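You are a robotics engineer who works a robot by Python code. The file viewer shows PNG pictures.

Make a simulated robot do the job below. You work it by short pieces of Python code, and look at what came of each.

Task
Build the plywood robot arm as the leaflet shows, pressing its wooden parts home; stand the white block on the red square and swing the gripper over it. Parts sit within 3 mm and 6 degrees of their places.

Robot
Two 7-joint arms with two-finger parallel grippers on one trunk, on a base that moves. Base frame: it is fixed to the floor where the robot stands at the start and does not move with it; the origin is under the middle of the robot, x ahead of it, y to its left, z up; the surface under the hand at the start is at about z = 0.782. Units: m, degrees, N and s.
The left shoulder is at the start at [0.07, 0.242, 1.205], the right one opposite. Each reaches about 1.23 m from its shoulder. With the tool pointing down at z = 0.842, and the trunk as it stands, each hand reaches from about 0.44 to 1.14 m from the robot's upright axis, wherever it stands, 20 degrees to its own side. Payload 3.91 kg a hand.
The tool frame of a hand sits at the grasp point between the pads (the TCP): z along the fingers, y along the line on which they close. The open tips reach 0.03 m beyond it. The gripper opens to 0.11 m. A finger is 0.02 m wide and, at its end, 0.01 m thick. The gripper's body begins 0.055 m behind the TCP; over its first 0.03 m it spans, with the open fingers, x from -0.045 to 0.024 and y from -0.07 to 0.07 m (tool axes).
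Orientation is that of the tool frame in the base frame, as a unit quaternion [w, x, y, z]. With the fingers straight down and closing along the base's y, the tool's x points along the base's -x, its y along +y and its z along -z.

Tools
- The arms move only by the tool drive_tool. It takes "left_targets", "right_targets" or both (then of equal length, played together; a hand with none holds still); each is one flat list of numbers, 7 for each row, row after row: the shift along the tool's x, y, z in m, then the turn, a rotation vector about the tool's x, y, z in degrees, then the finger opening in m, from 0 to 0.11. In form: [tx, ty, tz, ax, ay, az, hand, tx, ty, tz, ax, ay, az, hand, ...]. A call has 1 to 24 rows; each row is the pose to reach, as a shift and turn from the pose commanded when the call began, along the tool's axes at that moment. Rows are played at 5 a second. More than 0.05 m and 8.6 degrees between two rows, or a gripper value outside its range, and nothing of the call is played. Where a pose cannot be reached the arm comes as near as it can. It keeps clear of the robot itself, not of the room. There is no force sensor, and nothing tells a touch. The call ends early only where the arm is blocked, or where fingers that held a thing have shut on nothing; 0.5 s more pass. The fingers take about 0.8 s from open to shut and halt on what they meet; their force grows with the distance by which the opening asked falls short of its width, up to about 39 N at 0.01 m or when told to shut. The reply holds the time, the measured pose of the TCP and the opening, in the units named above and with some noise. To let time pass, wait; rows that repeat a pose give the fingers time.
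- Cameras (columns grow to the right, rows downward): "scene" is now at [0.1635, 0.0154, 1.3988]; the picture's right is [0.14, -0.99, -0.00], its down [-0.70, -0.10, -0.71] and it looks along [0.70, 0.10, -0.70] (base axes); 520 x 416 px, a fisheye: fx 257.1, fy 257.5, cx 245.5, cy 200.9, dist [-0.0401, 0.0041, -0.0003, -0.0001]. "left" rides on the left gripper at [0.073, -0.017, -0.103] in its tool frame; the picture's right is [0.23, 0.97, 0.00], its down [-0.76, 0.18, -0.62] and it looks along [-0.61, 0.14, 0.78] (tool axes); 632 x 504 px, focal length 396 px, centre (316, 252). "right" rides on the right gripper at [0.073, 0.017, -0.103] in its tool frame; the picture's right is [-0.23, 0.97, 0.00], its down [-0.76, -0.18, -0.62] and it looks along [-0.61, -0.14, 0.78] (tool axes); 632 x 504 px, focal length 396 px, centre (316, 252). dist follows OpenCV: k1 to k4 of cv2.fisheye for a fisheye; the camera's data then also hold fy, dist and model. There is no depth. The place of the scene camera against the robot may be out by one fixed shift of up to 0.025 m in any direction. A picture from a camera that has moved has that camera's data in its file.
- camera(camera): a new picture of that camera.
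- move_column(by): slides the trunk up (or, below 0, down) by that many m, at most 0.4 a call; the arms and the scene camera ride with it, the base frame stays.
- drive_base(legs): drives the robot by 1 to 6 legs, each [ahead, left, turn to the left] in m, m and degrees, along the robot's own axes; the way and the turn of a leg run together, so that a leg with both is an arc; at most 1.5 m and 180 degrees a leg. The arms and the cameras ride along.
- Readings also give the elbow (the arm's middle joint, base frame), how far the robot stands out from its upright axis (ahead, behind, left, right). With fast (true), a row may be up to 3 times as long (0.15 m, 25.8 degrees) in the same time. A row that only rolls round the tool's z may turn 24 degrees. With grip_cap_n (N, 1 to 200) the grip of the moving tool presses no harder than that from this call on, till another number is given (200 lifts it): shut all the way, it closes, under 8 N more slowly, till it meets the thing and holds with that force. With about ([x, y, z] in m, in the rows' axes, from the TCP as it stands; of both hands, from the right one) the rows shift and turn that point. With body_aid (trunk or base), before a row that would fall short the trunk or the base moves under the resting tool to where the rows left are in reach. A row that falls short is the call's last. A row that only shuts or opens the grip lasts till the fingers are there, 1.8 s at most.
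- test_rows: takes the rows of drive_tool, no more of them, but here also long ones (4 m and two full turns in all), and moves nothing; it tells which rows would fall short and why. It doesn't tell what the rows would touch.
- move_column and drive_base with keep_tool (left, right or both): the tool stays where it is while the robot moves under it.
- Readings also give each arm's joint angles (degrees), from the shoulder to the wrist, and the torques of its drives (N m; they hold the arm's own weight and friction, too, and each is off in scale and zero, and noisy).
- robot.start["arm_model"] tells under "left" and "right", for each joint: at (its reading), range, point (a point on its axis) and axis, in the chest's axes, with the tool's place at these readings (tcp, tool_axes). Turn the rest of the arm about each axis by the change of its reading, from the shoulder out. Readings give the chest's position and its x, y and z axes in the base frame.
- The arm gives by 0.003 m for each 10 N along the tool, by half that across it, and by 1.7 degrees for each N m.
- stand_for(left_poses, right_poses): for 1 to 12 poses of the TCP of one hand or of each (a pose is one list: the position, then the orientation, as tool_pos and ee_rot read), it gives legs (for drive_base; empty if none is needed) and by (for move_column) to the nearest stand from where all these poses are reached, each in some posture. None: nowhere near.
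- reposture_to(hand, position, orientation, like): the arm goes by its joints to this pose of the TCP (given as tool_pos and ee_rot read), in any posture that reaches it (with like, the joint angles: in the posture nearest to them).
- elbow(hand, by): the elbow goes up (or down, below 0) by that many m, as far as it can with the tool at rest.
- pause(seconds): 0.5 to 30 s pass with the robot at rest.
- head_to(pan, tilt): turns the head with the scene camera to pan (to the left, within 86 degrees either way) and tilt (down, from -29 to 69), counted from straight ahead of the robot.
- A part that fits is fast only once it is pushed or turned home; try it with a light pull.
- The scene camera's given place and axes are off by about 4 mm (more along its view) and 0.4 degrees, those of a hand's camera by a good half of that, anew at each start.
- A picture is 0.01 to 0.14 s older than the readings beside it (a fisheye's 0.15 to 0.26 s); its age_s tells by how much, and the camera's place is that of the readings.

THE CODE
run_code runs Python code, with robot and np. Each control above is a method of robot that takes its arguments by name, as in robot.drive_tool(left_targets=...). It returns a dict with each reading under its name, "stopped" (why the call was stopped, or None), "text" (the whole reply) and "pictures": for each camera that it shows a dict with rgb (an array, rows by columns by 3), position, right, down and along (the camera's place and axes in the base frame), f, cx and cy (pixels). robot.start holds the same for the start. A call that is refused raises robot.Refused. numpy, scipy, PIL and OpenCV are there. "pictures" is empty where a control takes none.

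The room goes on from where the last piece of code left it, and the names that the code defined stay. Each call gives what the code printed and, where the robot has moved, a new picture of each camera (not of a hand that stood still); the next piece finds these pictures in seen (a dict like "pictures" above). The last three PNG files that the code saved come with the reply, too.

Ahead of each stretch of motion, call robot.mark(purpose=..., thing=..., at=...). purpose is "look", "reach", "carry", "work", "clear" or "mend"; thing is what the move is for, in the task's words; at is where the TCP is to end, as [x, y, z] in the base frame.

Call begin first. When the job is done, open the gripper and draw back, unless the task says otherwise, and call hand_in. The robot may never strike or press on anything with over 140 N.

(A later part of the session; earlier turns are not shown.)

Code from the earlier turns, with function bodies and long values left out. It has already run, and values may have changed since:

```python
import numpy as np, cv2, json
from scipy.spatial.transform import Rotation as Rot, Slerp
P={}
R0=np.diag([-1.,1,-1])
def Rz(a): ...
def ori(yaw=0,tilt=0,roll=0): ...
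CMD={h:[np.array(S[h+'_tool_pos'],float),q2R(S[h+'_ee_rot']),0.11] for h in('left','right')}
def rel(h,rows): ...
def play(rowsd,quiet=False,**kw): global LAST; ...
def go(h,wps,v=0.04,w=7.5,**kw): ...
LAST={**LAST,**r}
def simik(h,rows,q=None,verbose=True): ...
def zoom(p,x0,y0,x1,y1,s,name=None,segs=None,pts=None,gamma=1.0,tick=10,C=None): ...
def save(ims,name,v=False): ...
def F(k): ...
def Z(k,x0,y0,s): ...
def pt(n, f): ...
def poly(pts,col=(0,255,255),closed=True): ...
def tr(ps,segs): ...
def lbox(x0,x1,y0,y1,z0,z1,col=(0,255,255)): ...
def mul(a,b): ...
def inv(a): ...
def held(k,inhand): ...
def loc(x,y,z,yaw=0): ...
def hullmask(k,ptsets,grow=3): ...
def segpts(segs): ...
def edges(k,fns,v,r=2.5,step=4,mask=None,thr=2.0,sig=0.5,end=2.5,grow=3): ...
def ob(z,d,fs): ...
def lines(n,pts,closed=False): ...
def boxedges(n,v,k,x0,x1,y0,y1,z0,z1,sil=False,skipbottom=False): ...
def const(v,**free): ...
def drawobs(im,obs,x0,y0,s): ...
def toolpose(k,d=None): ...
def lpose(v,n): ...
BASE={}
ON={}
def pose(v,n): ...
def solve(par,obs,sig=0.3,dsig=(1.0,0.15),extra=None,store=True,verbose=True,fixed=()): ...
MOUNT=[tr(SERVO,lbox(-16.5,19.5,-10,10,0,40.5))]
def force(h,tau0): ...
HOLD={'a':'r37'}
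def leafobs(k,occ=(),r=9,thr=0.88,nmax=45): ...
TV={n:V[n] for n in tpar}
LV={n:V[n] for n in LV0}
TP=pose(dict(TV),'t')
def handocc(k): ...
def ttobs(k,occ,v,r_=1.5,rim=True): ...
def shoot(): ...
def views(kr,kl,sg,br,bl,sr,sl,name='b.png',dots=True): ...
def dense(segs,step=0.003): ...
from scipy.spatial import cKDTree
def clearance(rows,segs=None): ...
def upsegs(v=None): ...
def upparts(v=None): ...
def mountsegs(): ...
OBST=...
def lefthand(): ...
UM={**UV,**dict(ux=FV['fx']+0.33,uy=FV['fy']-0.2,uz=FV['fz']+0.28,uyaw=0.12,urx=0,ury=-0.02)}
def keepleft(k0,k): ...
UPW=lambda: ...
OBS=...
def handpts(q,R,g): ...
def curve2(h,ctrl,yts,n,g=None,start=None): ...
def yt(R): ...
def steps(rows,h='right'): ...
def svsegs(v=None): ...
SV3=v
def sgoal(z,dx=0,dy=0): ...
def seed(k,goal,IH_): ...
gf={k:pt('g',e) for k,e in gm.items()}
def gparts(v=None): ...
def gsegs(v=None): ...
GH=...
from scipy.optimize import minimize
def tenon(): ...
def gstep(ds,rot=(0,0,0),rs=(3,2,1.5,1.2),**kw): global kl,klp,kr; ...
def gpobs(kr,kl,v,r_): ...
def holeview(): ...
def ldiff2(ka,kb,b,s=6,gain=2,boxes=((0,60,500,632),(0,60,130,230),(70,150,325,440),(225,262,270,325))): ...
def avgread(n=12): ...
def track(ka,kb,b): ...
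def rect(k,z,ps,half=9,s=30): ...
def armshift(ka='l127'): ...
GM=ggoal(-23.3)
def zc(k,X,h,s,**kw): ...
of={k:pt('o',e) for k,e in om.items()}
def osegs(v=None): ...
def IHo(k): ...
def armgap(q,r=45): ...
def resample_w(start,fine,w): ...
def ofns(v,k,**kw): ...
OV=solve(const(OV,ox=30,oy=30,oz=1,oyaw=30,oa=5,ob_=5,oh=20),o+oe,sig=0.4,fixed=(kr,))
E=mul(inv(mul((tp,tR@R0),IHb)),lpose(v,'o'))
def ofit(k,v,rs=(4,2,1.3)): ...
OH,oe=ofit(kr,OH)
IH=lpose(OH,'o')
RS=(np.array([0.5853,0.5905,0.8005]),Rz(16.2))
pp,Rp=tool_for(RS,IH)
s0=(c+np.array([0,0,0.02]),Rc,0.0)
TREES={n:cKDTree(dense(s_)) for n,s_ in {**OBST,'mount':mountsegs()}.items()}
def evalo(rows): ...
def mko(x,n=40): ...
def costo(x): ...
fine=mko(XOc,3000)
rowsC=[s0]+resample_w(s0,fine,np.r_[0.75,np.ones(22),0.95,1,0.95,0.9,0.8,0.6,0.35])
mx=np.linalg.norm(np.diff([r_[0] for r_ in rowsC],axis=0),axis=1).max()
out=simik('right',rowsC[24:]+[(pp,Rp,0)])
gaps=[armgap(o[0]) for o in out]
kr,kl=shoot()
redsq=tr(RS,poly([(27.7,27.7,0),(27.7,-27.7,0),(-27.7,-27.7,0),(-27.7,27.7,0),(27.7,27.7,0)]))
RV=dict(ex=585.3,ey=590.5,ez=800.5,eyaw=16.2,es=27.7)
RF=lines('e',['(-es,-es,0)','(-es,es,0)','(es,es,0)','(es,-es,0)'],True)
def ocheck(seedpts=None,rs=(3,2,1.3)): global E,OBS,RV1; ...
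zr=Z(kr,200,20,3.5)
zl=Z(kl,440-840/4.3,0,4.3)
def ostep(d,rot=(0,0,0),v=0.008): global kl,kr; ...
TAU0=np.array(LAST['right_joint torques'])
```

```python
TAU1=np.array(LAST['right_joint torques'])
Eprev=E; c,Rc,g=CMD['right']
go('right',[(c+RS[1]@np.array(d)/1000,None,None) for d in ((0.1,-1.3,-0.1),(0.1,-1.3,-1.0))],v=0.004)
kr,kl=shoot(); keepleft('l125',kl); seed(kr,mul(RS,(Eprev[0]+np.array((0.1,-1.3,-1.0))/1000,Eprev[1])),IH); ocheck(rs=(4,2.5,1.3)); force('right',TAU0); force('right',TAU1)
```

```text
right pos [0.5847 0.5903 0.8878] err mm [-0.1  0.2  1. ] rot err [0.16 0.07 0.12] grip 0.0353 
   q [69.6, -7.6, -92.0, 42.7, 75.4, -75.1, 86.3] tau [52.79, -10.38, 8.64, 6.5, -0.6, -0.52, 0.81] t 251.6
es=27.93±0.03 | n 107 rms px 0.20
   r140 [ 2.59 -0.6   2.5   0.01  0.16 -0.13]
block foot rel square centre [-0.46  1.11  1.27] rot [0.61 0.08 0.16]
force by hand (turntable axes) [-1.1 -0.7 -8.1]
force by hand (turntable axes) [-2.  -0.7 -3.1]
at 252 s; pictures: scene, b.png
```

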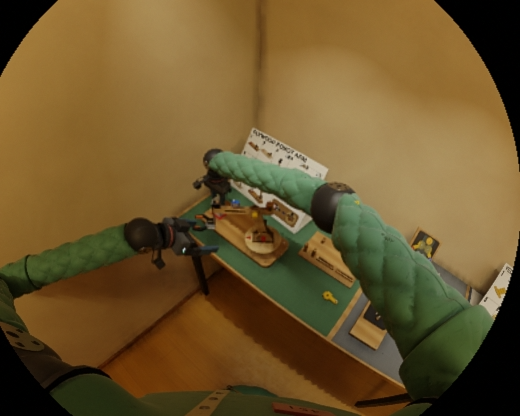

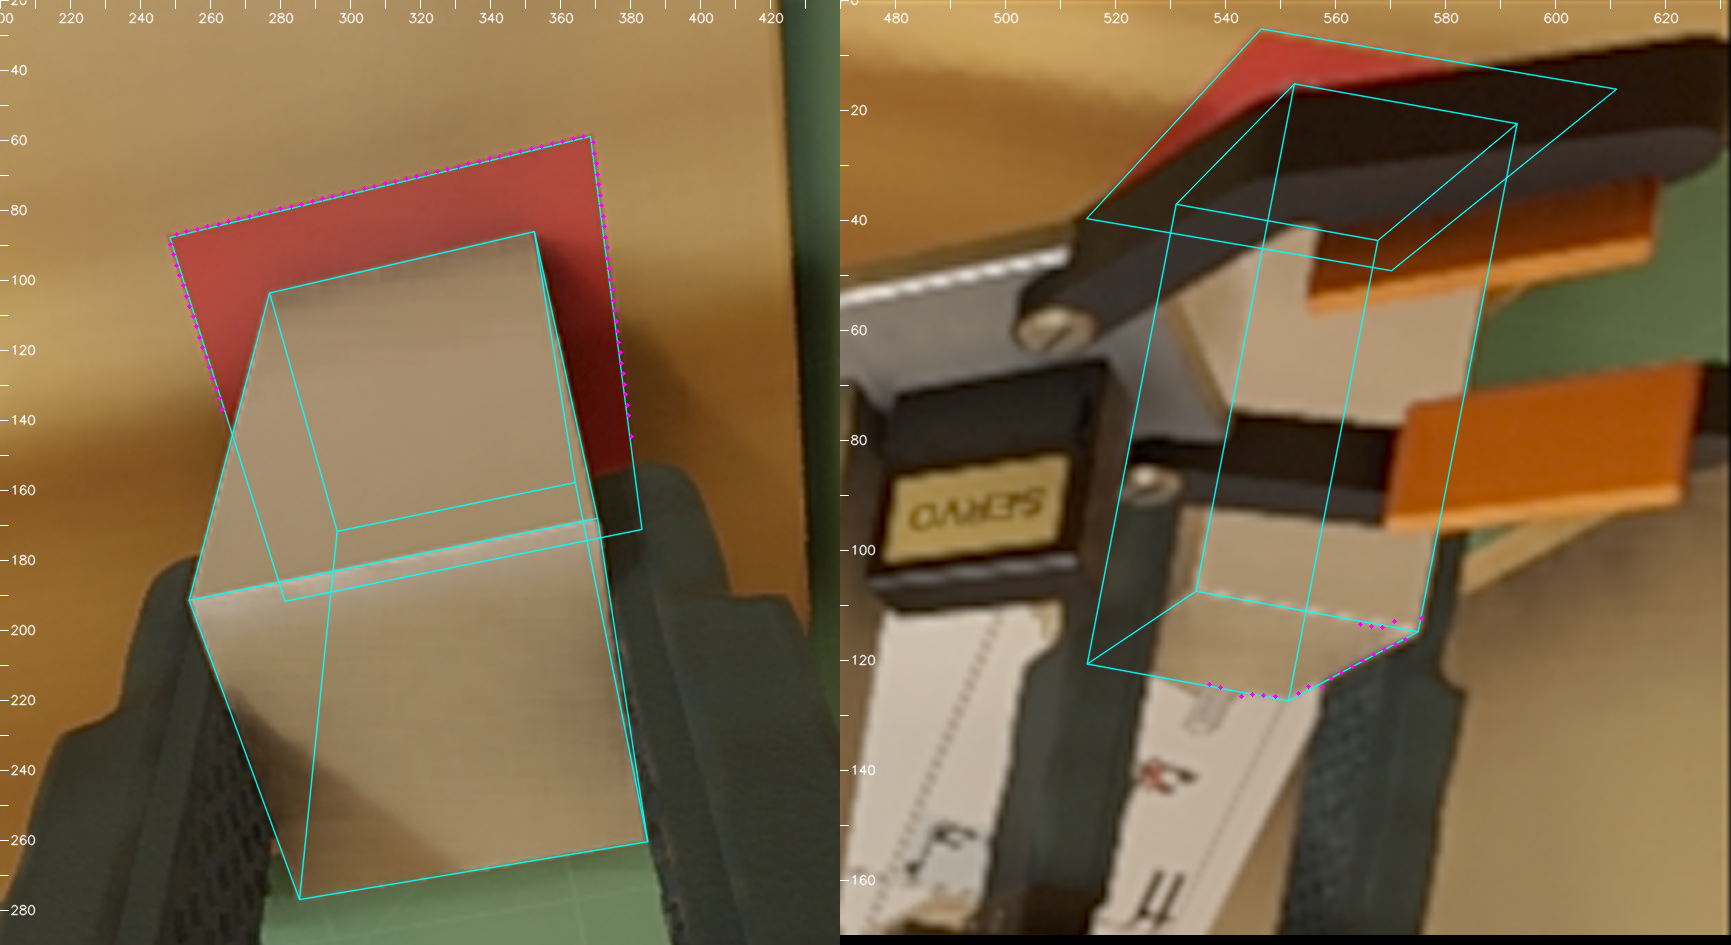

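```python
c,Rc,g=CMD['right']
robot.mark(purpose='clear',thing='white block',at=[float(x) for x in c+[0,0,0.05]])
play({'right':[(c+np.array([0,0,0.0008]),Rc,0.054)]},grip_cap_n=200)
kr,kl=shoot(); keepleft('l125',kl)
def blockcheck(k,show=True,mask=None,dv=None):
    HOLD.clear(); v={**OV,**RV,'ox':585.3,'oy':591.5,'oz':800.5,'oyaw':16.3,**(dv or {})}
    for r_ in (5,3,2,1.3):
        bm=hullmask(k,[segpts(tr(lpose(v,'o'),osegs()))],3)
        if mask is not None: bm=bm|mask
        o=edges(k,RF,dict(v),r=r_,step=3,thr=8,sig=0.3,mask=bm,grow=4)+edges(k,ofns(v,k),dict(v),r=r_,step=3,thr=6,sig=0.3,mask=mask,grow=3)
        v=solve(const(v,ox=5,oy=5,oyaw=3,es=0.3),o,dsig=(3,0.25),verbose=r_<1.5)
    e=mul(inv(RS),lpose(v,'o')); print('block rel square',np.round(e[0]*1000,2),'yaw',round(v['oyaw']-16.2,2))
    if show: save([drawobs(zoom(k,200,20,440,290,4,segs=tr(lpose(v,'o'),osegs())+redsq,gamma=0.7),o,200,20,4)],'b.png')
    return v
seed(kr,mul(RS,(E[0]*[1,1,0]+[0,0,-0.001],E[1])),IH)
OB=blockcheck(kr)
```

```text
right pos [0.5854 0.5905 0.8848] err mm [ 0.6  0.4 -2.8] rot err [-0.05 -0.08  0.12] grip 0.0542 
   q [69.5, -7.9, -92.2, 42.2, 75.2, -75.3, 86.2] tau [57.56, -13.37, 11.2, 7.9, -0.37, -0.41, 0.61] t 252.3
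ox=585.21±0.04, oy=591.04±0.05, oyaw=16.34±0.07, es=27.70±0.02 | n 312 rms px 0.17
   r141 [ 3.26 -2.23  0.11  0.96  0.36  0.02]
block rel square [0.06 0.55 0.  ] yaw 0.14
at 252 s; pictures: scene, right, b.png
```

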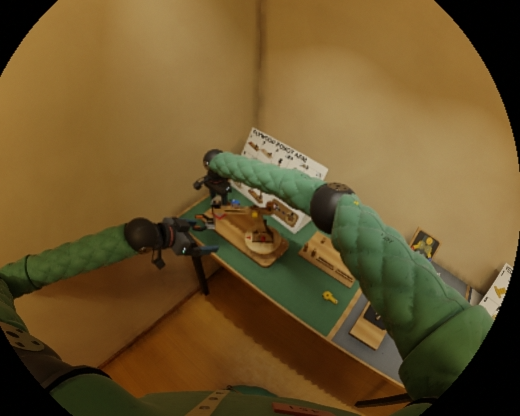

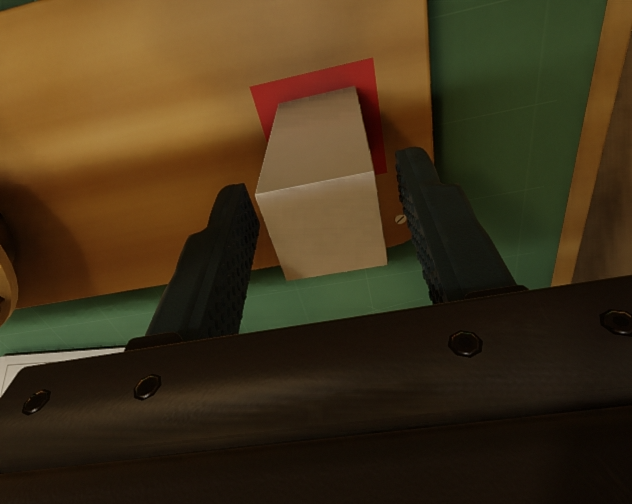

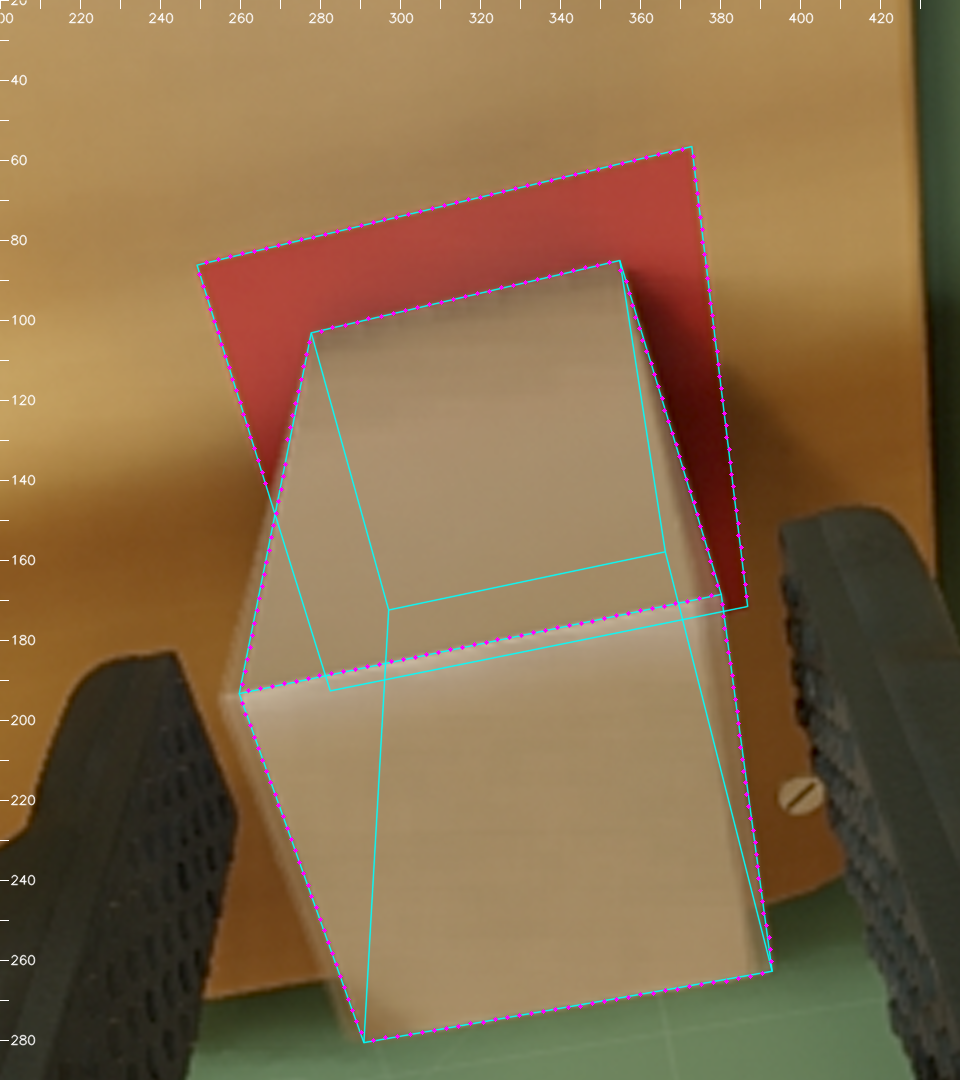

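```python
for i in range(3):
    kp=kr; kr,kl=shoot(); P[kr]['delta']=np.zeros(6); seed(kr,mul(RS,(E[0]*[1,1,0]+[0,0,-0.001],E[1])),IH); OB=blockcheck(kr)
keepleft('l125',kl)
print(robot.camera(camera='right')['text'])
```

```text
ox=585.06±0.04, oy=591.28±0.05, oyaw=16.37±0.07, es=27.76±0.02 | n 301 rms px 0.15
   r142 [ 1.83  2.49 -0.13 -0.37 -0.02 -0.15]
block rel square [-0.01  0.82  0.  ] yaw 0.17
ox=585.07±0.04, oy=591.28±0.05, oyaw=16.35±0.07, es=27.76±0.02 | n 300 rms px 0.15
   r143 [ 1.84  2.49 -0.13 -0.37 -0.02 -0.16]
block rel square [-0.01  0.81  0.  ] yaw 0.15
ox=585.06±0.04, oy=591.28±0.05, oyaw=16.36±0.07, es=27.76±0.02 | n 301 rms px 0.15
   r144 [ 1.83  2.48 -0.14 -0.37 -0.02 -0.15]
block rel square [-0.01  0.81  0.  ] yaw 0.16
taken
at 252 s; pictures: b.png
```

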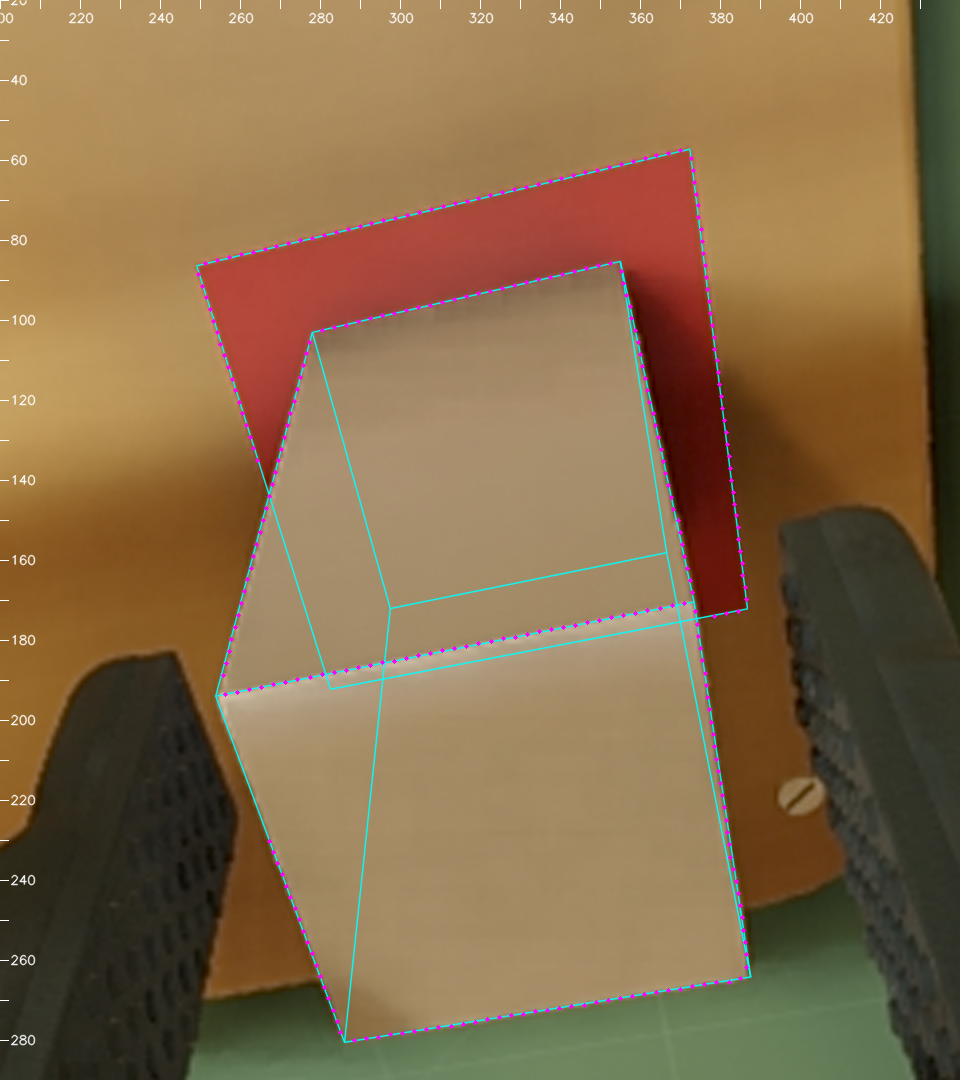

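```python
BP=lpose(OB,'o'); OBST['block']=tr(BP,osegs())
TARGET=np.degrees(np.arctan2(590.9-TV['ty'],585.15-TV['tx'])); print('target yaw',TARGET, 'now',TV['tyaw'])
def pushpose(a,gap=0,tilt=25,xu=97,zu=-2):
    ps=mul((TP[0],Rz(a)),lpose(UM,'u') if False else mul(inv(TP),UPW())); R=ori(a-90,tilt)
    return ps[0]+ps[1]@np.array([xu,UM['ut']+gap,zu])/1000-R@np.array([-0.010,0,0.030]),R
pa,Ra=pushpose(TV['tyaw'],14); print(pa,yt(Ra))
print('at contact',clearance([(*pushpose(TV['tyaw'],0),0.0)],tr(UPW(),upparts()[2])+tr(GM,gsegs(GH))+tr(sgoal(16),svsegs(SV3))),'left',clearance([(pa,Ra,0.0)],lefthand()))
c,Rc,g=CMD['right']; s1=(c+np.array([0,0,0.015]),Rc,0.054); s2=(c+np.array([0,0,0.045]),Rc,0.054)
tM=cKDTree(dense(mountsegs())); tL=cKDTree(handpts(*CMD['left'])); tB=cKDTree(dense(OBST['block']))
def mkp(x,n=30):
    rows=curve2('right',[s2[0]+x[:3],pa+x[3:6],pa],[tuple(yt(Rc)),tuple(yt(Ra))],n,0.0,start=s2)
    return rows
def evalp(rows): return np.array([[t_.query(handpts(*r_)[::3])[0].min() for t_ in (tM,tL,tB)] for r_ in rows])*1000
def costp(x):
    rows=mkp(x); A=evalp(rows); Pp=np.array([s2[0]]+[r[0] for r in rows]); Lg=np.linalg.norm(np.diff(Pp,axis=0),axis=1).sum()
    dend=np.linalg.norm(Pp[1:]-pa,axis=1)*1000; need=np.minimum(28,13+0.15*dend)
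    return Lg*1000+np.sum(np.maximum(0,need-A[:,0])**2)+np.sum(np.maximum(0,30-A[:,1])**2)+np.sum(np.maximum(0,20-A[:,2])**2)
x0=np.array([0,0,0.25,-0.03,-0.05,0.17]); r=minimize(costp,x0,method='Nelder-Mead',options=dict(maxfev=300,initial_simplex=np.vstack([x0,x0+np.eye(6)*0.03]))); print(r.x,r.fun); XPs=r.x
print(np.round(evalp(mkp(XPs)).T).astype(int)); print([np.round(TP[1].T@(r_[0]-TP[0])*1000).tolist() for r_ in mkp(XPs,15)])
```

```text
target yaw 106.17010752245595 now 145.89071383296684
[0.5191 0.402  1.0058] [55.8907 25.      0.    ]
at contact [2] left [19]
[ 0.0126  0.0051  0.0268 -0.0127 -0.0242  0.1988] 413.7321278241675
[[ 85  84  80  76  71  68  65  61  59  57  55  50  45  39  32  28  27  26  26  26  28  29  30  29  27  24  20  17  15  16]
 [157 153 148 142 136 129 122 115 108 103  99  97  97  95  94  89  85  76  69  63  58  54  49  44  38  32  31  30  32  21]
 [ 24  29  34  40  48  57  66  76  86  97 108 120 132 143 156 167 178 189 198 206 211 217 220 222 221 218 213 205 195 183]]
[[181.0, -150.0, 94.0], [178.0, -144.0, 107.0], [174.0, -133.0, 123.0], [170.0, -118.0, 142.0], [165.0, -100.0, 161.0], [161.0, -80.0, 181.0], [156.0, -60.0, 199.0], [151.0, -38.0, 215.0], [146.0, -18.0, 227.0], [142.0, 1.0, 235.0], [138.0, 18.0, 236.0], [135.0, 31.0, 231.0], [133.0, 40.0, 217.0], [132.0, 44.0, 194.0], [132.0, 41.0, 159.0]]
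at 252 s; pictures: none, as the robot has not moved
```

```python
UL=mul(inv(TP),UPW())
def pushpose(a,gap=0,tilt=10,xu=65,zu=11):
    ps=mul((TP[0],Rz(a)),UL); R=ori(a-90,tilt)
    return ps[0]+ps[1]@np.array([xu,UM['pw']-0.4+gap,zu])/1000-R@np.array([-0.010,0,0.030]),R
A0=TV['tyaw']; pa,Ra=pushpose(A0,13)
x0=np.array([0,0,0.08,-0.02,-0.04,0.17]); r=minimize(costp,x0,method='Nelder-Mead',options=dict(maxfev=300,initial_simplex=np.vstack([x0,x0+np.eye(6)*0.03]))); print(r.x,r.fun); XPs=r.x
fine=mkp(XPs,3000); rowsB=resample_w(s2,fine,np.r_[np.ones(7),0.9,0.8,0.7,0.6,0.5,0.4,0.25])
n=len(rowsB); rowsB=[(p,R,[0.054,0.046,0.038,0.03,0.022,0.014][i] if i<6 else 0.0) for i,(p,R,g) in enumerate(rowsB)]
steps([s1,s2]+rowsB); print(np.round(evalp([s1,s2]+rowsB).T).astype(int))
angs=np.linspace(A0,TARGET,11); rowsS=[(*pushpose(a),0.0) for a in angs]
out=simik('right',[s1,s2]+rowsB+rowsS); print([armgap(o[0]) for o in out],[round(o[0][6]) for o in out])
print({n_:clearance(rowsS,OBST[n_]) for n_ in ('leaf','block')})
# the swinging arm against block and leaflet
for a in (135,125,115,TARGET):
    X=dense([((TP[0]+Rz(a)@np.array(s_[0])),(TP[0]+Rz(a)@np.array(s_[1]))) for m in MOUNT for s_ in m]); print(a,round(tB.query(X)[0].min()*1000),round(TREES['leaf'].query(X)[0].min()*1000),round(tL.query(X)[0].min()*1000))
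r=robot.test_rows(right_targets=rel('right',[s1,s2]+rowsB+rowsS[::2])); print(r['text'])
```

```text
[ 0.0238 -0.0411  0.0873 -0.0662  0.0195  0.1384] 324.1772006379524
mm [15, 30, 28, 28, 29, 28, 29, 28, 28, 26, 23, 20, 17, 14, 11, 7] deg [0.0, 0.0, 3.7, 3.3, 3.1, 3.0, 3.1, 3.2, 3.6, 3.8, 4.2, 3.6, 2.4, 1.6, 1.1, 0.6]
[[ 84  85  77  71  65  59  45  29  24  30  29  22  18  14  13  12]
 [159 159 146 134 124 119 119 113  99  84  75  68  65  67  72  75]
 [  8  22  45  68  91 114 138 163 189 208 220 221 216 210 205 202]]
right end q [ 77.  12. -93.  85.  69. -86. 109.] elbow(T) [ 0.7832 -0.2199  1.2859] max elbow v -0.08137166981830281 min elbow z 1.2263703668317738 max err 9.964001649232958e-05
[73, 97, 105, 108, 113, 119, 128, 137, 147, 154, 154, 145, 132, 121, 111, 105, 100, 98, 95, 94, 92, 91, 91, 91, 91, 91, 92] [87, 88, 88, 88, 89, 89, 89, 89, 89, 89, 87, 85, 83, 82, 81, 80, 79, 82, 85, 88, 91, 94, 97, 100, 103, 106, 109]
{'leaf': [272, 268, 264, 259, 255, 250, 245, 239, 234, 228, 223], 'block': [191, 185, 180, 176, 171, 168, 164, 162, 160, 159, 156]}
135 66 92 114
125 38 89 145
115 28 88 173
106.17010752245595 28 89 191
every row is in reach
at 252 s; pictures: scene
```

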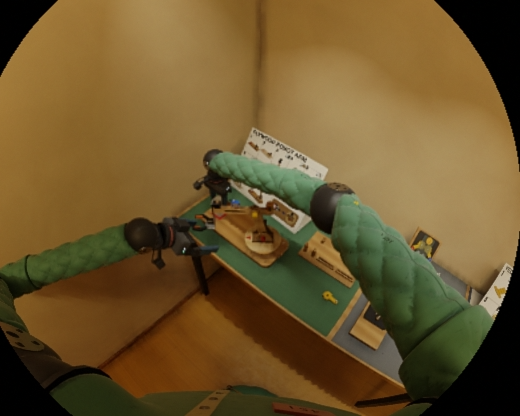

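```python
robot.mark(purpose='clear',thing='white block',at=[float(x) for x in s2[0]])
play({'right':[s1,s2]},quiet=True)
robot.mark(purpose='reach',thing='plywood robot arm',at=[float(x) for x in pushpose(A0)[0]])
play({'right':rowsB})
kr,kl=shoot(); keepleft('l125',kl); armshift('l125'); TAU0=np.array(LAST['right_joint torques'])
save([zoom(kr,0,0,632,400,1.5,segs=mountsegs()+tr(BP,osegs()),gamma=0.7),zoom(kl,220,0,632,330,2.2,segs=tr(BP,osegs()),gamma=0.6)],'b.png')
```

```text
right pos [0.5469 0.3884 1.0243] err mm [-1.2  0.7  0.6] rot err [-0.34 -0.05 -0.  ] grip 0.0 
   q [79.2, 16.4, -97.5, 98.9, 67.7, -79.4, 80.3] tau [51.86, -7.32, 18.29, 6.83, -0.44, -0.43, 0.69] t 256.5
arm shift px rel red pin: servo [-0.18 -0.26] weight [-0.02  0.28] redpin-leaf [ 0.08 -0.36]
at 257 s; pictures: scene, right, b.png
```

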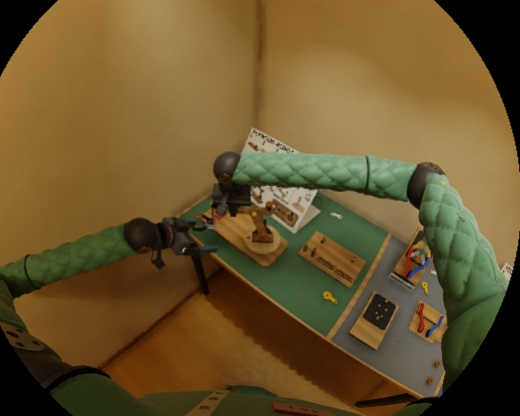

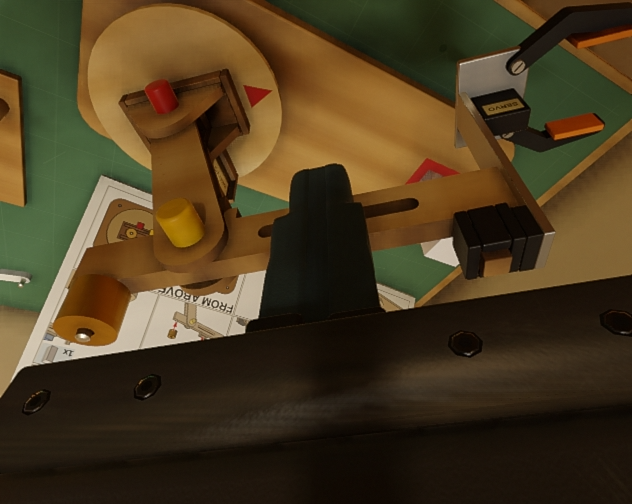

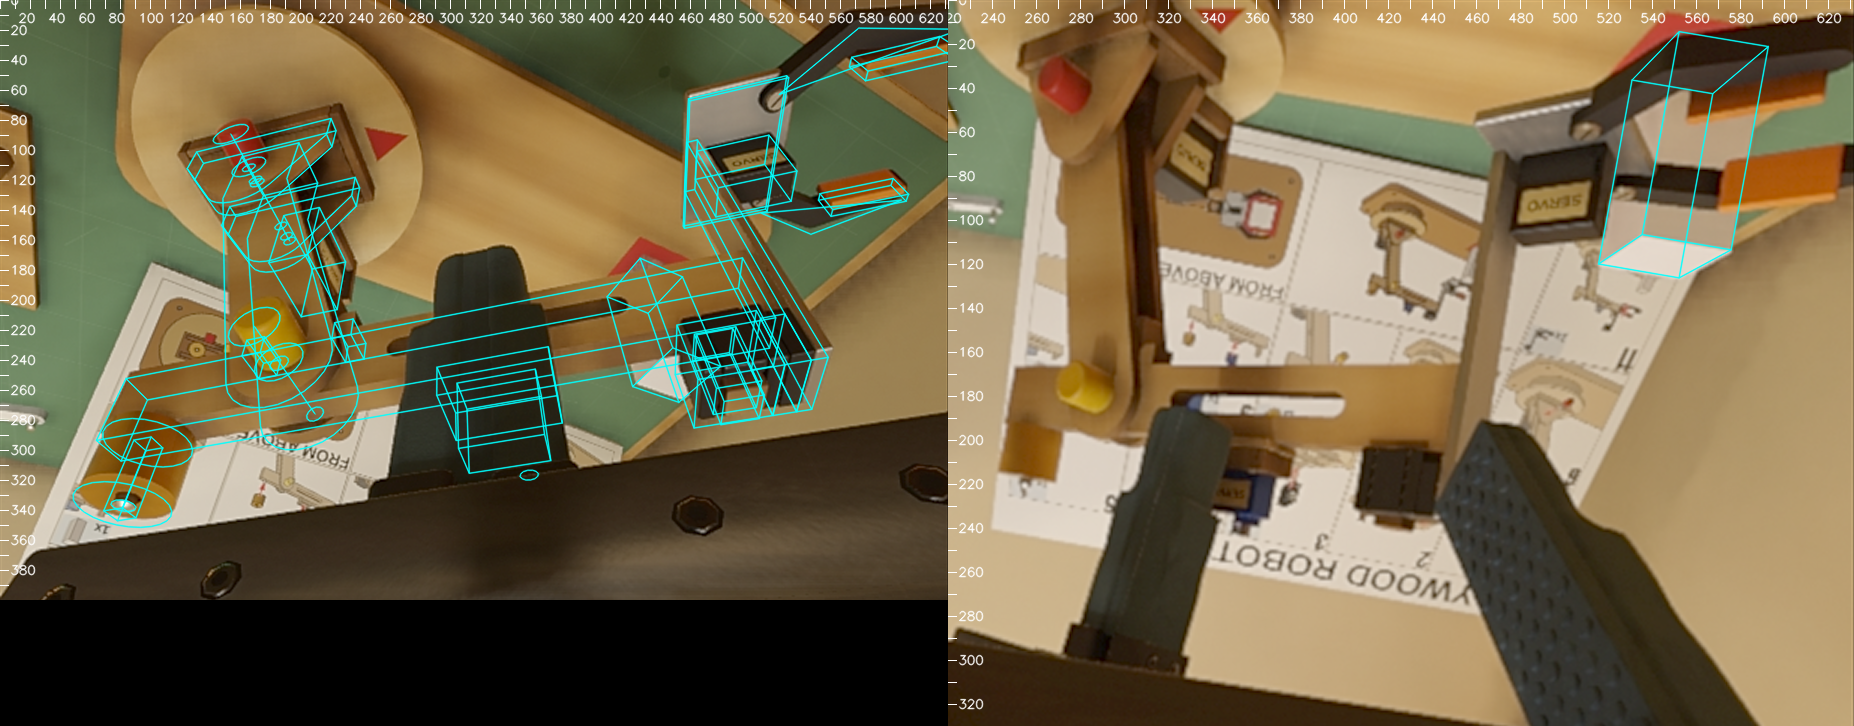

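```python
a_start=A0+np.degrees(13/100); a_end=TARGET+5.0
w=np.r_[0.8,0.9,0.7,0.7,0.9,np.ones(9),0.8,0.55,0.3]; As=a_start+(a_end-a_start)*np.cumsum(w)/w.sum()
rowsS=[(*pushpose(min(a,A0),max(0,np.radians(a-A0)*100),zu=11-min(2,i+1)),0.0) for i,a in enumerate(As)]; steps(rowsS)
robot.mark(purpose='work',thing='plywood robot arm: swing the gripper over the white block',at=[float(x) for x in pushpose(TARGET,zu=9)[0]])
play({'right':rowsS}); ACMD=a_end
kr,kl=shoot(); keepleft('l125',kl); force('right',TAU0)
def msegs(a): return [((TP[0]+Rz(a)@np.array(s_[0])),(TP[0]+Rz(a)@np.array(s_[1]))) for m in MOUNT for s_ in m]
save([zoom(kr,0,0,632,400,1.5,segs=msegs(a_end)+tr(BP,osegs()),gamma=0.7),zoom(kl,220,0,632,330,2.2,segs=msegs(a_end)+tr(BP,osegs()),gamma=0.6)],'b.png')
save([P[kl]['rgb']],'a.png')
```

```text
mm [4, 5, 4, 4, 5, 5, 5, 5, 5, 5, 5, 5, 5, 5, 4, 3, 2] deg [0.0, 0.0, 0.0, 1.5, 2.6, 2.9, 2.9, 2.9, 2.9, 2.9, 2.9, 2.9, 2.9, 2.9, 2.3, 1.6, 0.9]
right pos [0.5938 0.4459 1.0221] err mm [ 0.8 -0.9  0.4] rot err [-0.36  0.01  0.09] grip 0.0 
   q [77.7, 12.4, -94.2, 86.6, 68.3, -85.1, 105.7] tau [55.26, -7.69, 18.43, 7.75, -0.36, -0.37, 0.65] t 260.9
force by hand (turntable axes) [0.4 0.6 2.5]
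at 261 s; pictures: scene, right, b.png, a.png
```

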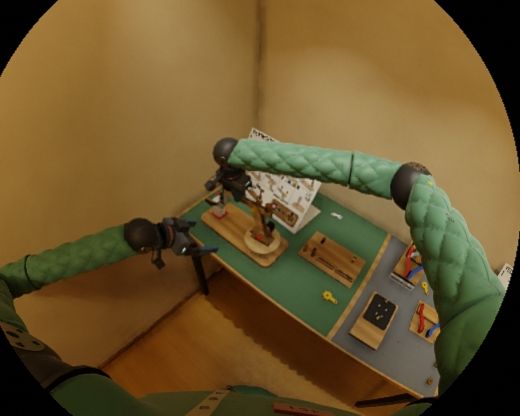

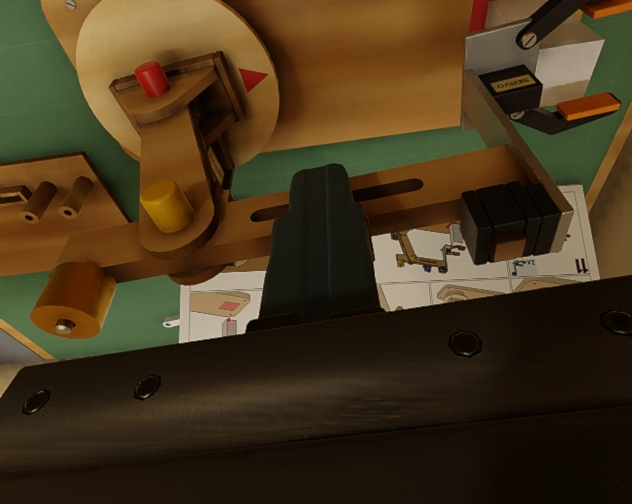

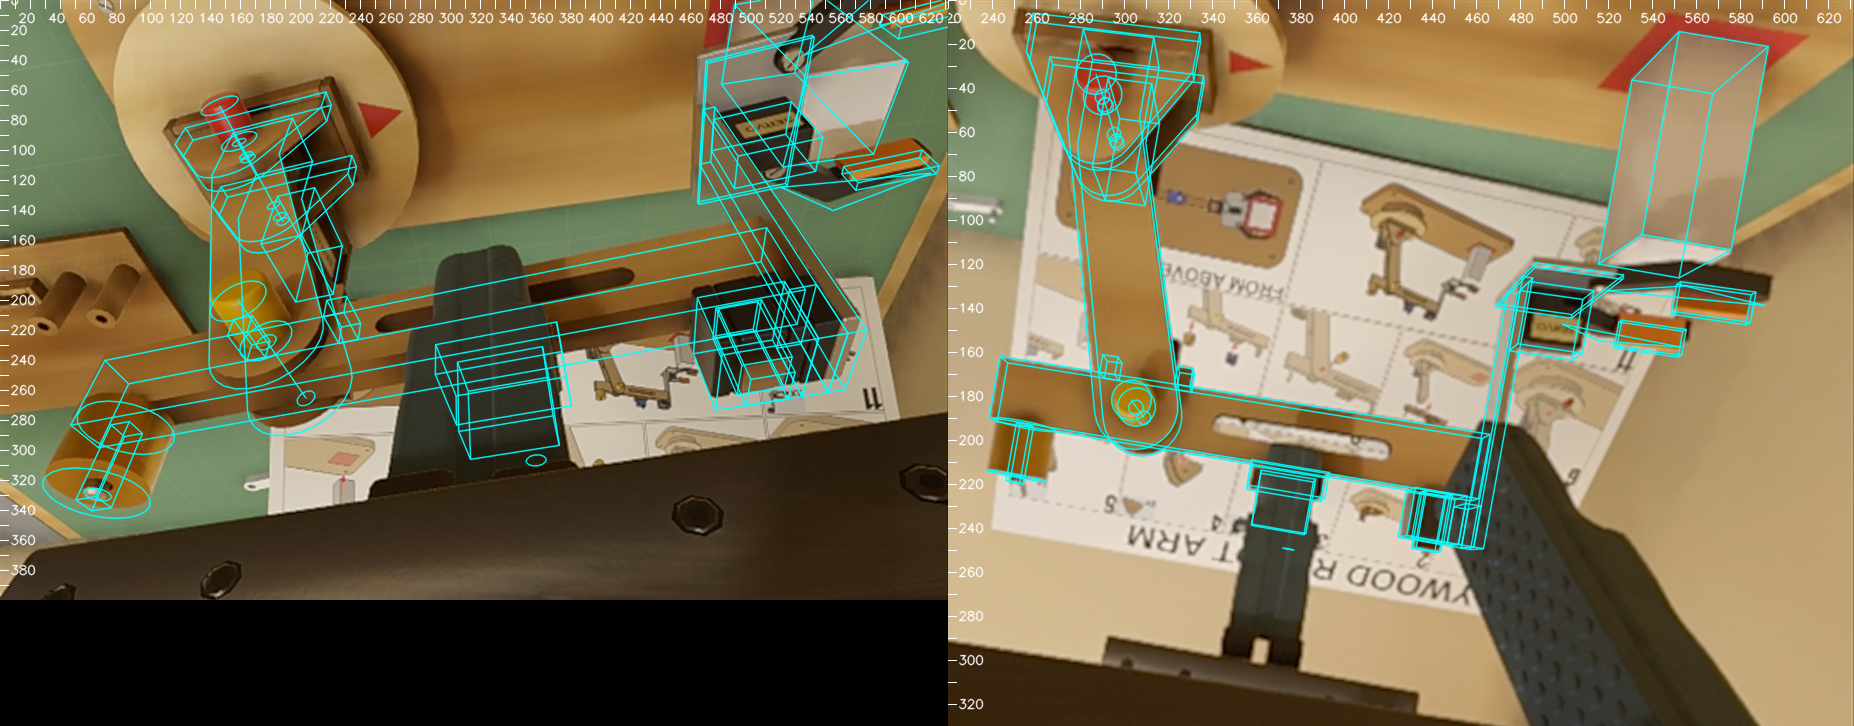

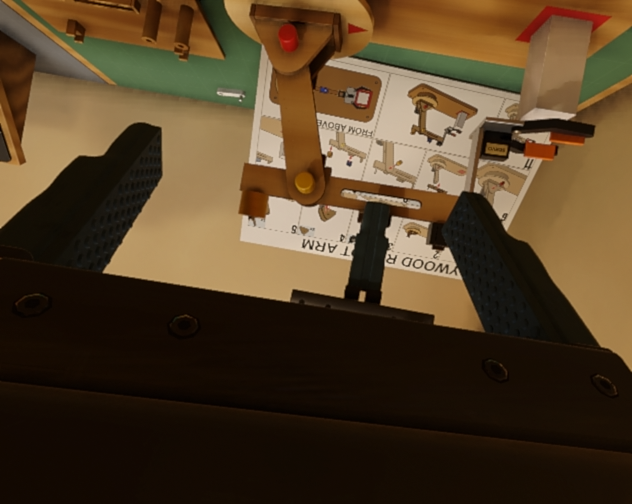

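```python
print(ON,list(BASE))
save([zoom(kr,440,0,632,190,5,gamma=0.6),zoom(kl,460,0,620,180,5.3,gamma=0.6)],'a.png')
```

```text
{'w': 't', 'f': 't', 'u': 't'} ['a', 'L', 'q', 'w', 'b', 'c', 'g']
at 261 s; pictures: a.png
```

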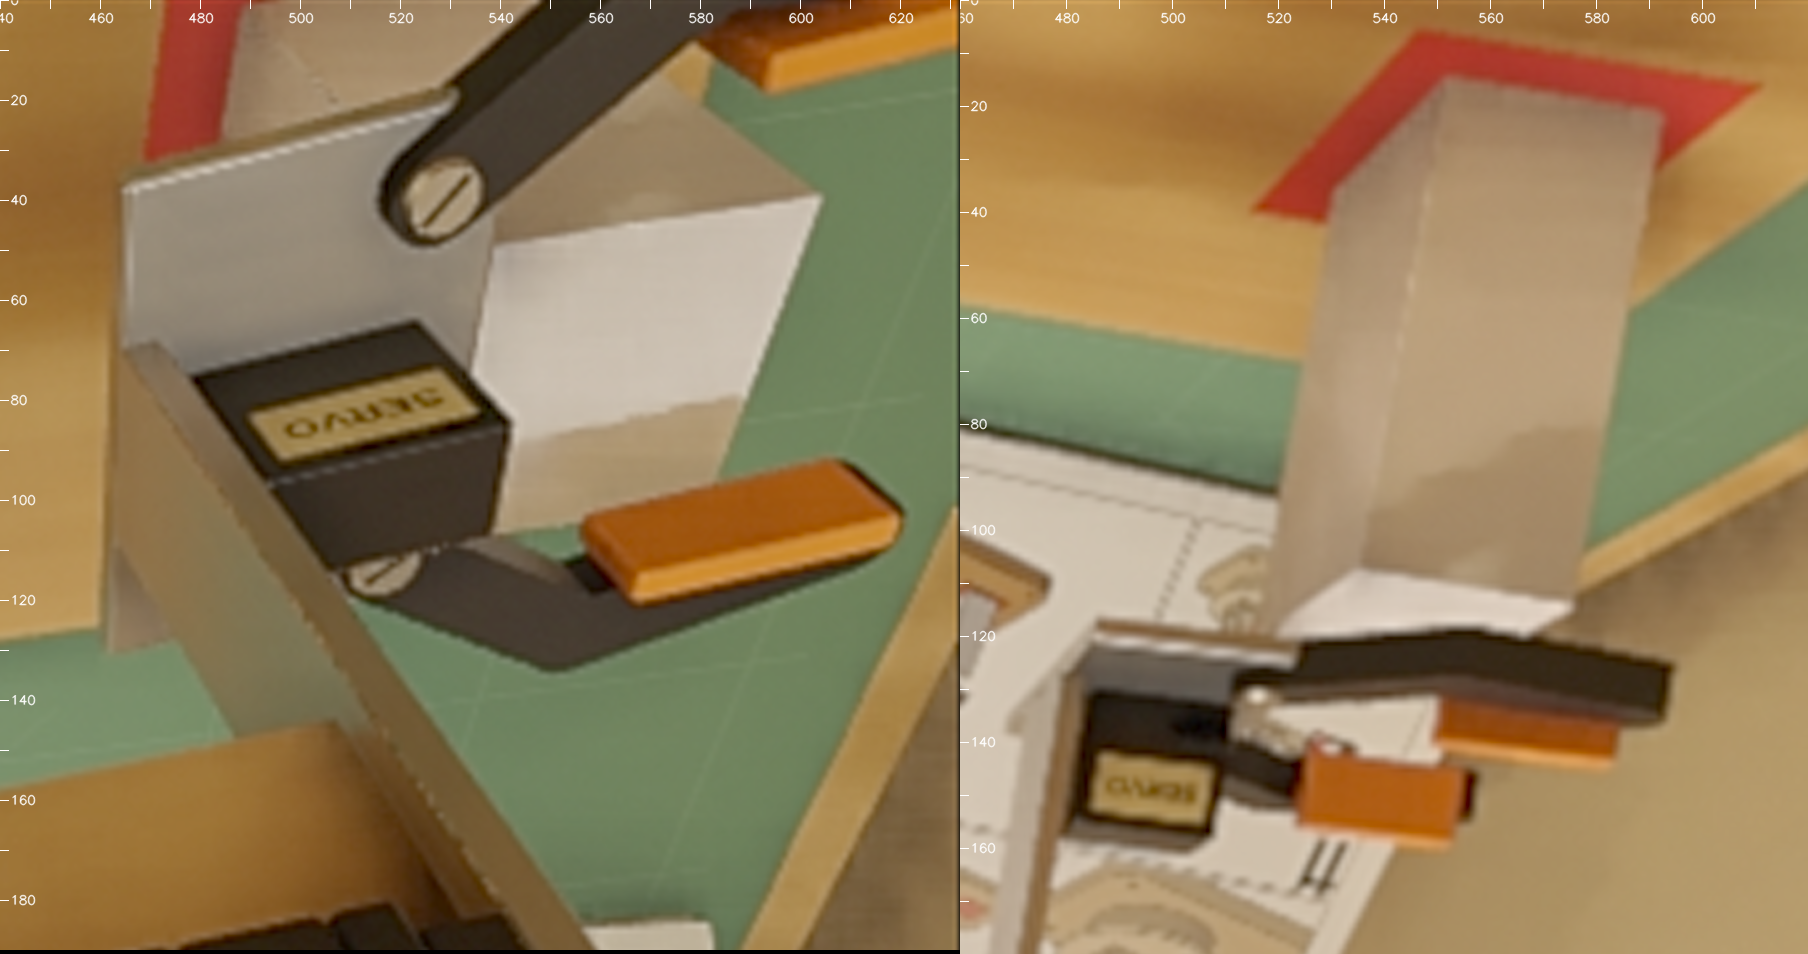

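```python
HOLD.clear(); ON['g']='u'; BASE.pop('g',None)
GU=dict(GH,gx=UM['tn']+0.3,gy=0.0,gz=13.0+GH['gh'],gyaw=0.0,grx=0.0,gry=1.0)
SW={**TV,**UM,**LV,**RV,**{k:OB[k] for k in OB if k[0]=='o'},**GU}; SW['tyaw']=ACMD; SW['es']=27.76
def ufn(v,k): return boxedges('u',v,k,'xb','xt','-ut','ut','-ub','uh',sil=True)
def gfn(v,k):
    return boxedges('g',v,k,'g1+3','gv1','-gvw','gvw','-gH+gvz-8','-gH+gvz',sil=True,skipbottom=True)+boxedges('g',v,k,'g0','g1','-gw','gw','-gH+30',0,sil=True,skipbottom=True)+[pt('g','[(g0,gbw,-gH+gbt),(g0,gw+1,-gH+gbt)]'),pt('g','circ((gsx,gsy,-gH+gsz),3.3,2,16)'),pt('g','[(-gs,gs,-gh),(-gs,gs,0)]'),pt('g','[(-gs,-gs,0),(-gi-1,-gs,0)]'),pt('g','[(gi+2,-gs,0),(g0,-gs,0)]')]
def swingfit(seedobs=None,rs=(3,2,1.3,1.3),free=dict(tyaw=3,gx=0.3,gy=0.3,gz=0.5,grx=0.7,gry=0.7,gyaw=1.0),show=True,useright=True):
    global SW,OBS,TP
    HOLD.clear()
    if seedobs: SW=solve(const(SW,tyaw=3),seedobs,sig=0.6,dsig=(3,0.2),fixed=(kl,),verbose=False)
    v0={k:GU[k] for k in free if k in GU}
    for r_ in rs:
        v=dict(SW); TP=pose(dict(v),'t'); U=pose(dict(v),'u'); G=pose(dict(v),'g'); B=pose(dict(v),'o')
        low=[segpts(m)@TP[1].T+TP[0] for m in MOUNT[:5]+[MOUNT[11]]]; ups=[segpts(m)@TP[1].T+TP[0] for m in MOUNT[5:11]+MOUNT[12:14]]
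        gps=[segpts(tr(G,s_)) for s_ in gparts(GH)[:7]]+[segpts(tr(G,lbox(40,98,s_*20,s_*40,-111,-97))) for s_ in (-1,1)]; blk=[segpts(tr(B,osegs()))]
        OBS=[]
        for k in ((kr,kl) if useright else (kl,)):
            hand=[h for h in handocc(kr) if ((h-F(k)['position'])@F(k)['along']).min()>0.02] if k==kl else []
            OBS+=ttobs(k,low+ups+hand,v,r_)
            OBS+=edges(k,ufn(v,k),dict(v),r=r_,step=5,thr=8,sig=0.35,mask=hullmask(k,low+ups[1:]+gps+hand))
            OBS+=edges(k,gfn(v,k),dict(v),r=r_,step=3,thr=8,sig=0.4,mask=hullmask(k,ups[:1]+hand,1))
            OBS+=edges(k,ofns(v,k),dict(v),r=r_,step=3,thr=8,sig=0.3,mask=hullmask(k,gps+ups+hand))
            OBS+=edges(k,RF,dict(v),r=r_,step=3,thr=8,sig=0.3,mask=hullmask(k,gps+ups+hand+blk))
            OBS+=leafobs(k,low+ups+gps+blk+hand)
        SW=solve(const({**v,**v0},**free),OBS,dsig=(2.5,0.25),verbose=False)
    SW=solve(const({**SW,**v0},**free),OBS,dsig=(2.5,0.25))
    v=dict(SW); TP=pose(dict(v),'t'); TV['tyaw']=v['tyaw']; G=pose(dict(v),'g'); B=pose(dict(v),'o')
    mid=G[0]+G[1]@np.array([(v['gp0']+v['gp1'])/2,0,-v['gH']+4])/1000
    print('tyaw %.2f, left to go %.2f'%(v['tyaw'],v['tyaw']-TARGET),'claw middle rel block foot (u,v,z)',np.round(B[1].T@(mid-B[0])*1000,2))
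    if show: views(kr,kl,tr(pose(dict(v),'u'),upsegs())+tr(G,gsegs(GH))+tr(B,osegs()),(20,0,632,350),(220,0,632,290),1.6,2.2)
zr=Z(kr,440,0,5); zl=Z(kl,460-960/5.3,0,5.3)
sd=ob(zr,dict(sp=(447,197),v1=(513,422),v2=(495,532),bp=(122,190)),gf)+ob(zr,dict(tmp=(824,194)),of)+ob(zl,dict(sp=(1258,697)),gf)+[(kr,268.5,74,pt('t','(at,0,-fh)')),(kr,63.5,326.5,pt('u','(wp,0,wz_)'))]
swingfit(sd)
```

```text
tyaw=111.79±0.02, gx=124.87±0.12, gy=-1.05±0.19, gz=32.03±0.13, gyaw=0.07±0.16, grx=0.29±0.09, gry=0.99±0.04 | n 644 rms px 0.35
   l146 [ 0.78 -0.77  1.67  0.05  0.1   0.24]
   r146 [ 1.25  0.93  2.25 -0.19  0.12  0.11]
tyaw 111.79, left to go 5.62 claw middle rel block foot (u,v,z) [-22.98  -0.77 111.54]
at 261 s; pictures: b.png
```

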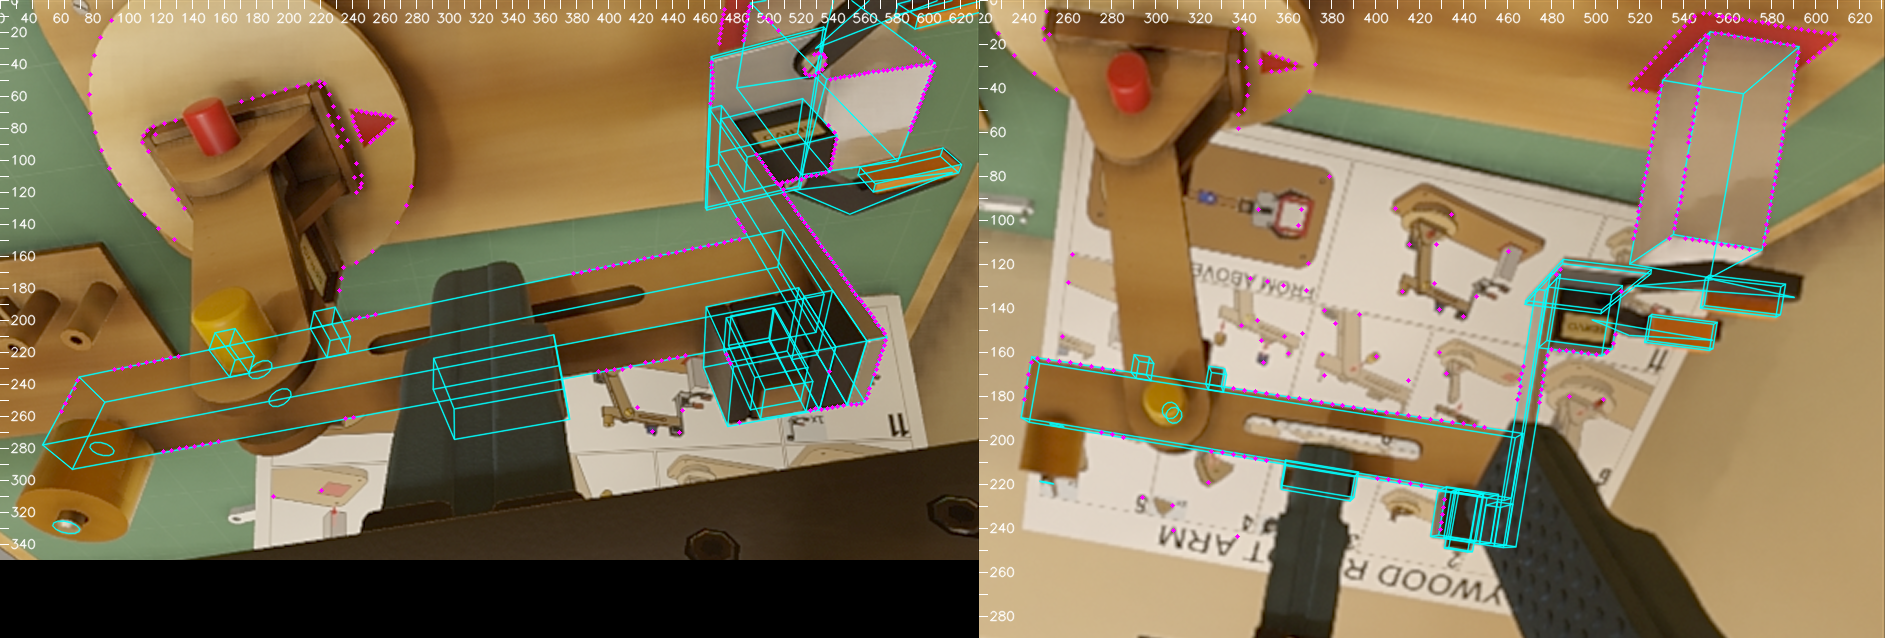

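```python
def pushon(da,w):
    global ACMD,kr,kl
    As=ACMD-da*np.cumsum(w)/np.sum(w); kp=kr; klp=kl; tp0,tR0=toolpose(kp); c0,Rc0,_=CMD['right']
    play({'right':[(*pushpose(a,zu=9),0.0) for a in As]}); ACMD=As[-1]
    kr,kl=shoot(); keepleft(klp,kl); c1,Rc1,_=CMD['right']
    seed(kr,(tp0+c1-c0,Rc1@Rc0.T@tR0@R0),loc(0,0,0)); SW['tyaw']-=da
    swingfit(rs=(5,3.5,2,1.3,1.3))
pushon(4.7,[1,1,0.7,0.4])
```

```text
right pos [0.5999 0.4516 1.0225] err mm [-0.2  0.3  0.8] rot err [-0.29 -0.13  0.23] grip 0.0 
   q [77.4, 12.1, -93.6, 85.1, 68.3, -85.9, 108.9] tau [54.4, -8.42, 18.16, 7.48, -0.52, -0.46, 0.69] t 261.9
tyaw=107.17±0.03, gx=124.70±0.13, gy=-0.99±0.19, gz=32.10±0.13, gyaw=-0.26±0.15, grx=0.37±0.09, gry=0.95±0.05 | n 627 rms px 0.35
   l147 [ 0.74 -0.78  1.47  0.05  0.08  0.25]
   r147 [ 1.93 -0.12  2.69 -0.12  0.15  0.34]
tyaw 107.17, left to go 1.00 claw middle rel block foot (u,v,z) [ -3.54   0.15 111.66]
at 262 s; pictures: scene, right, b.png
```

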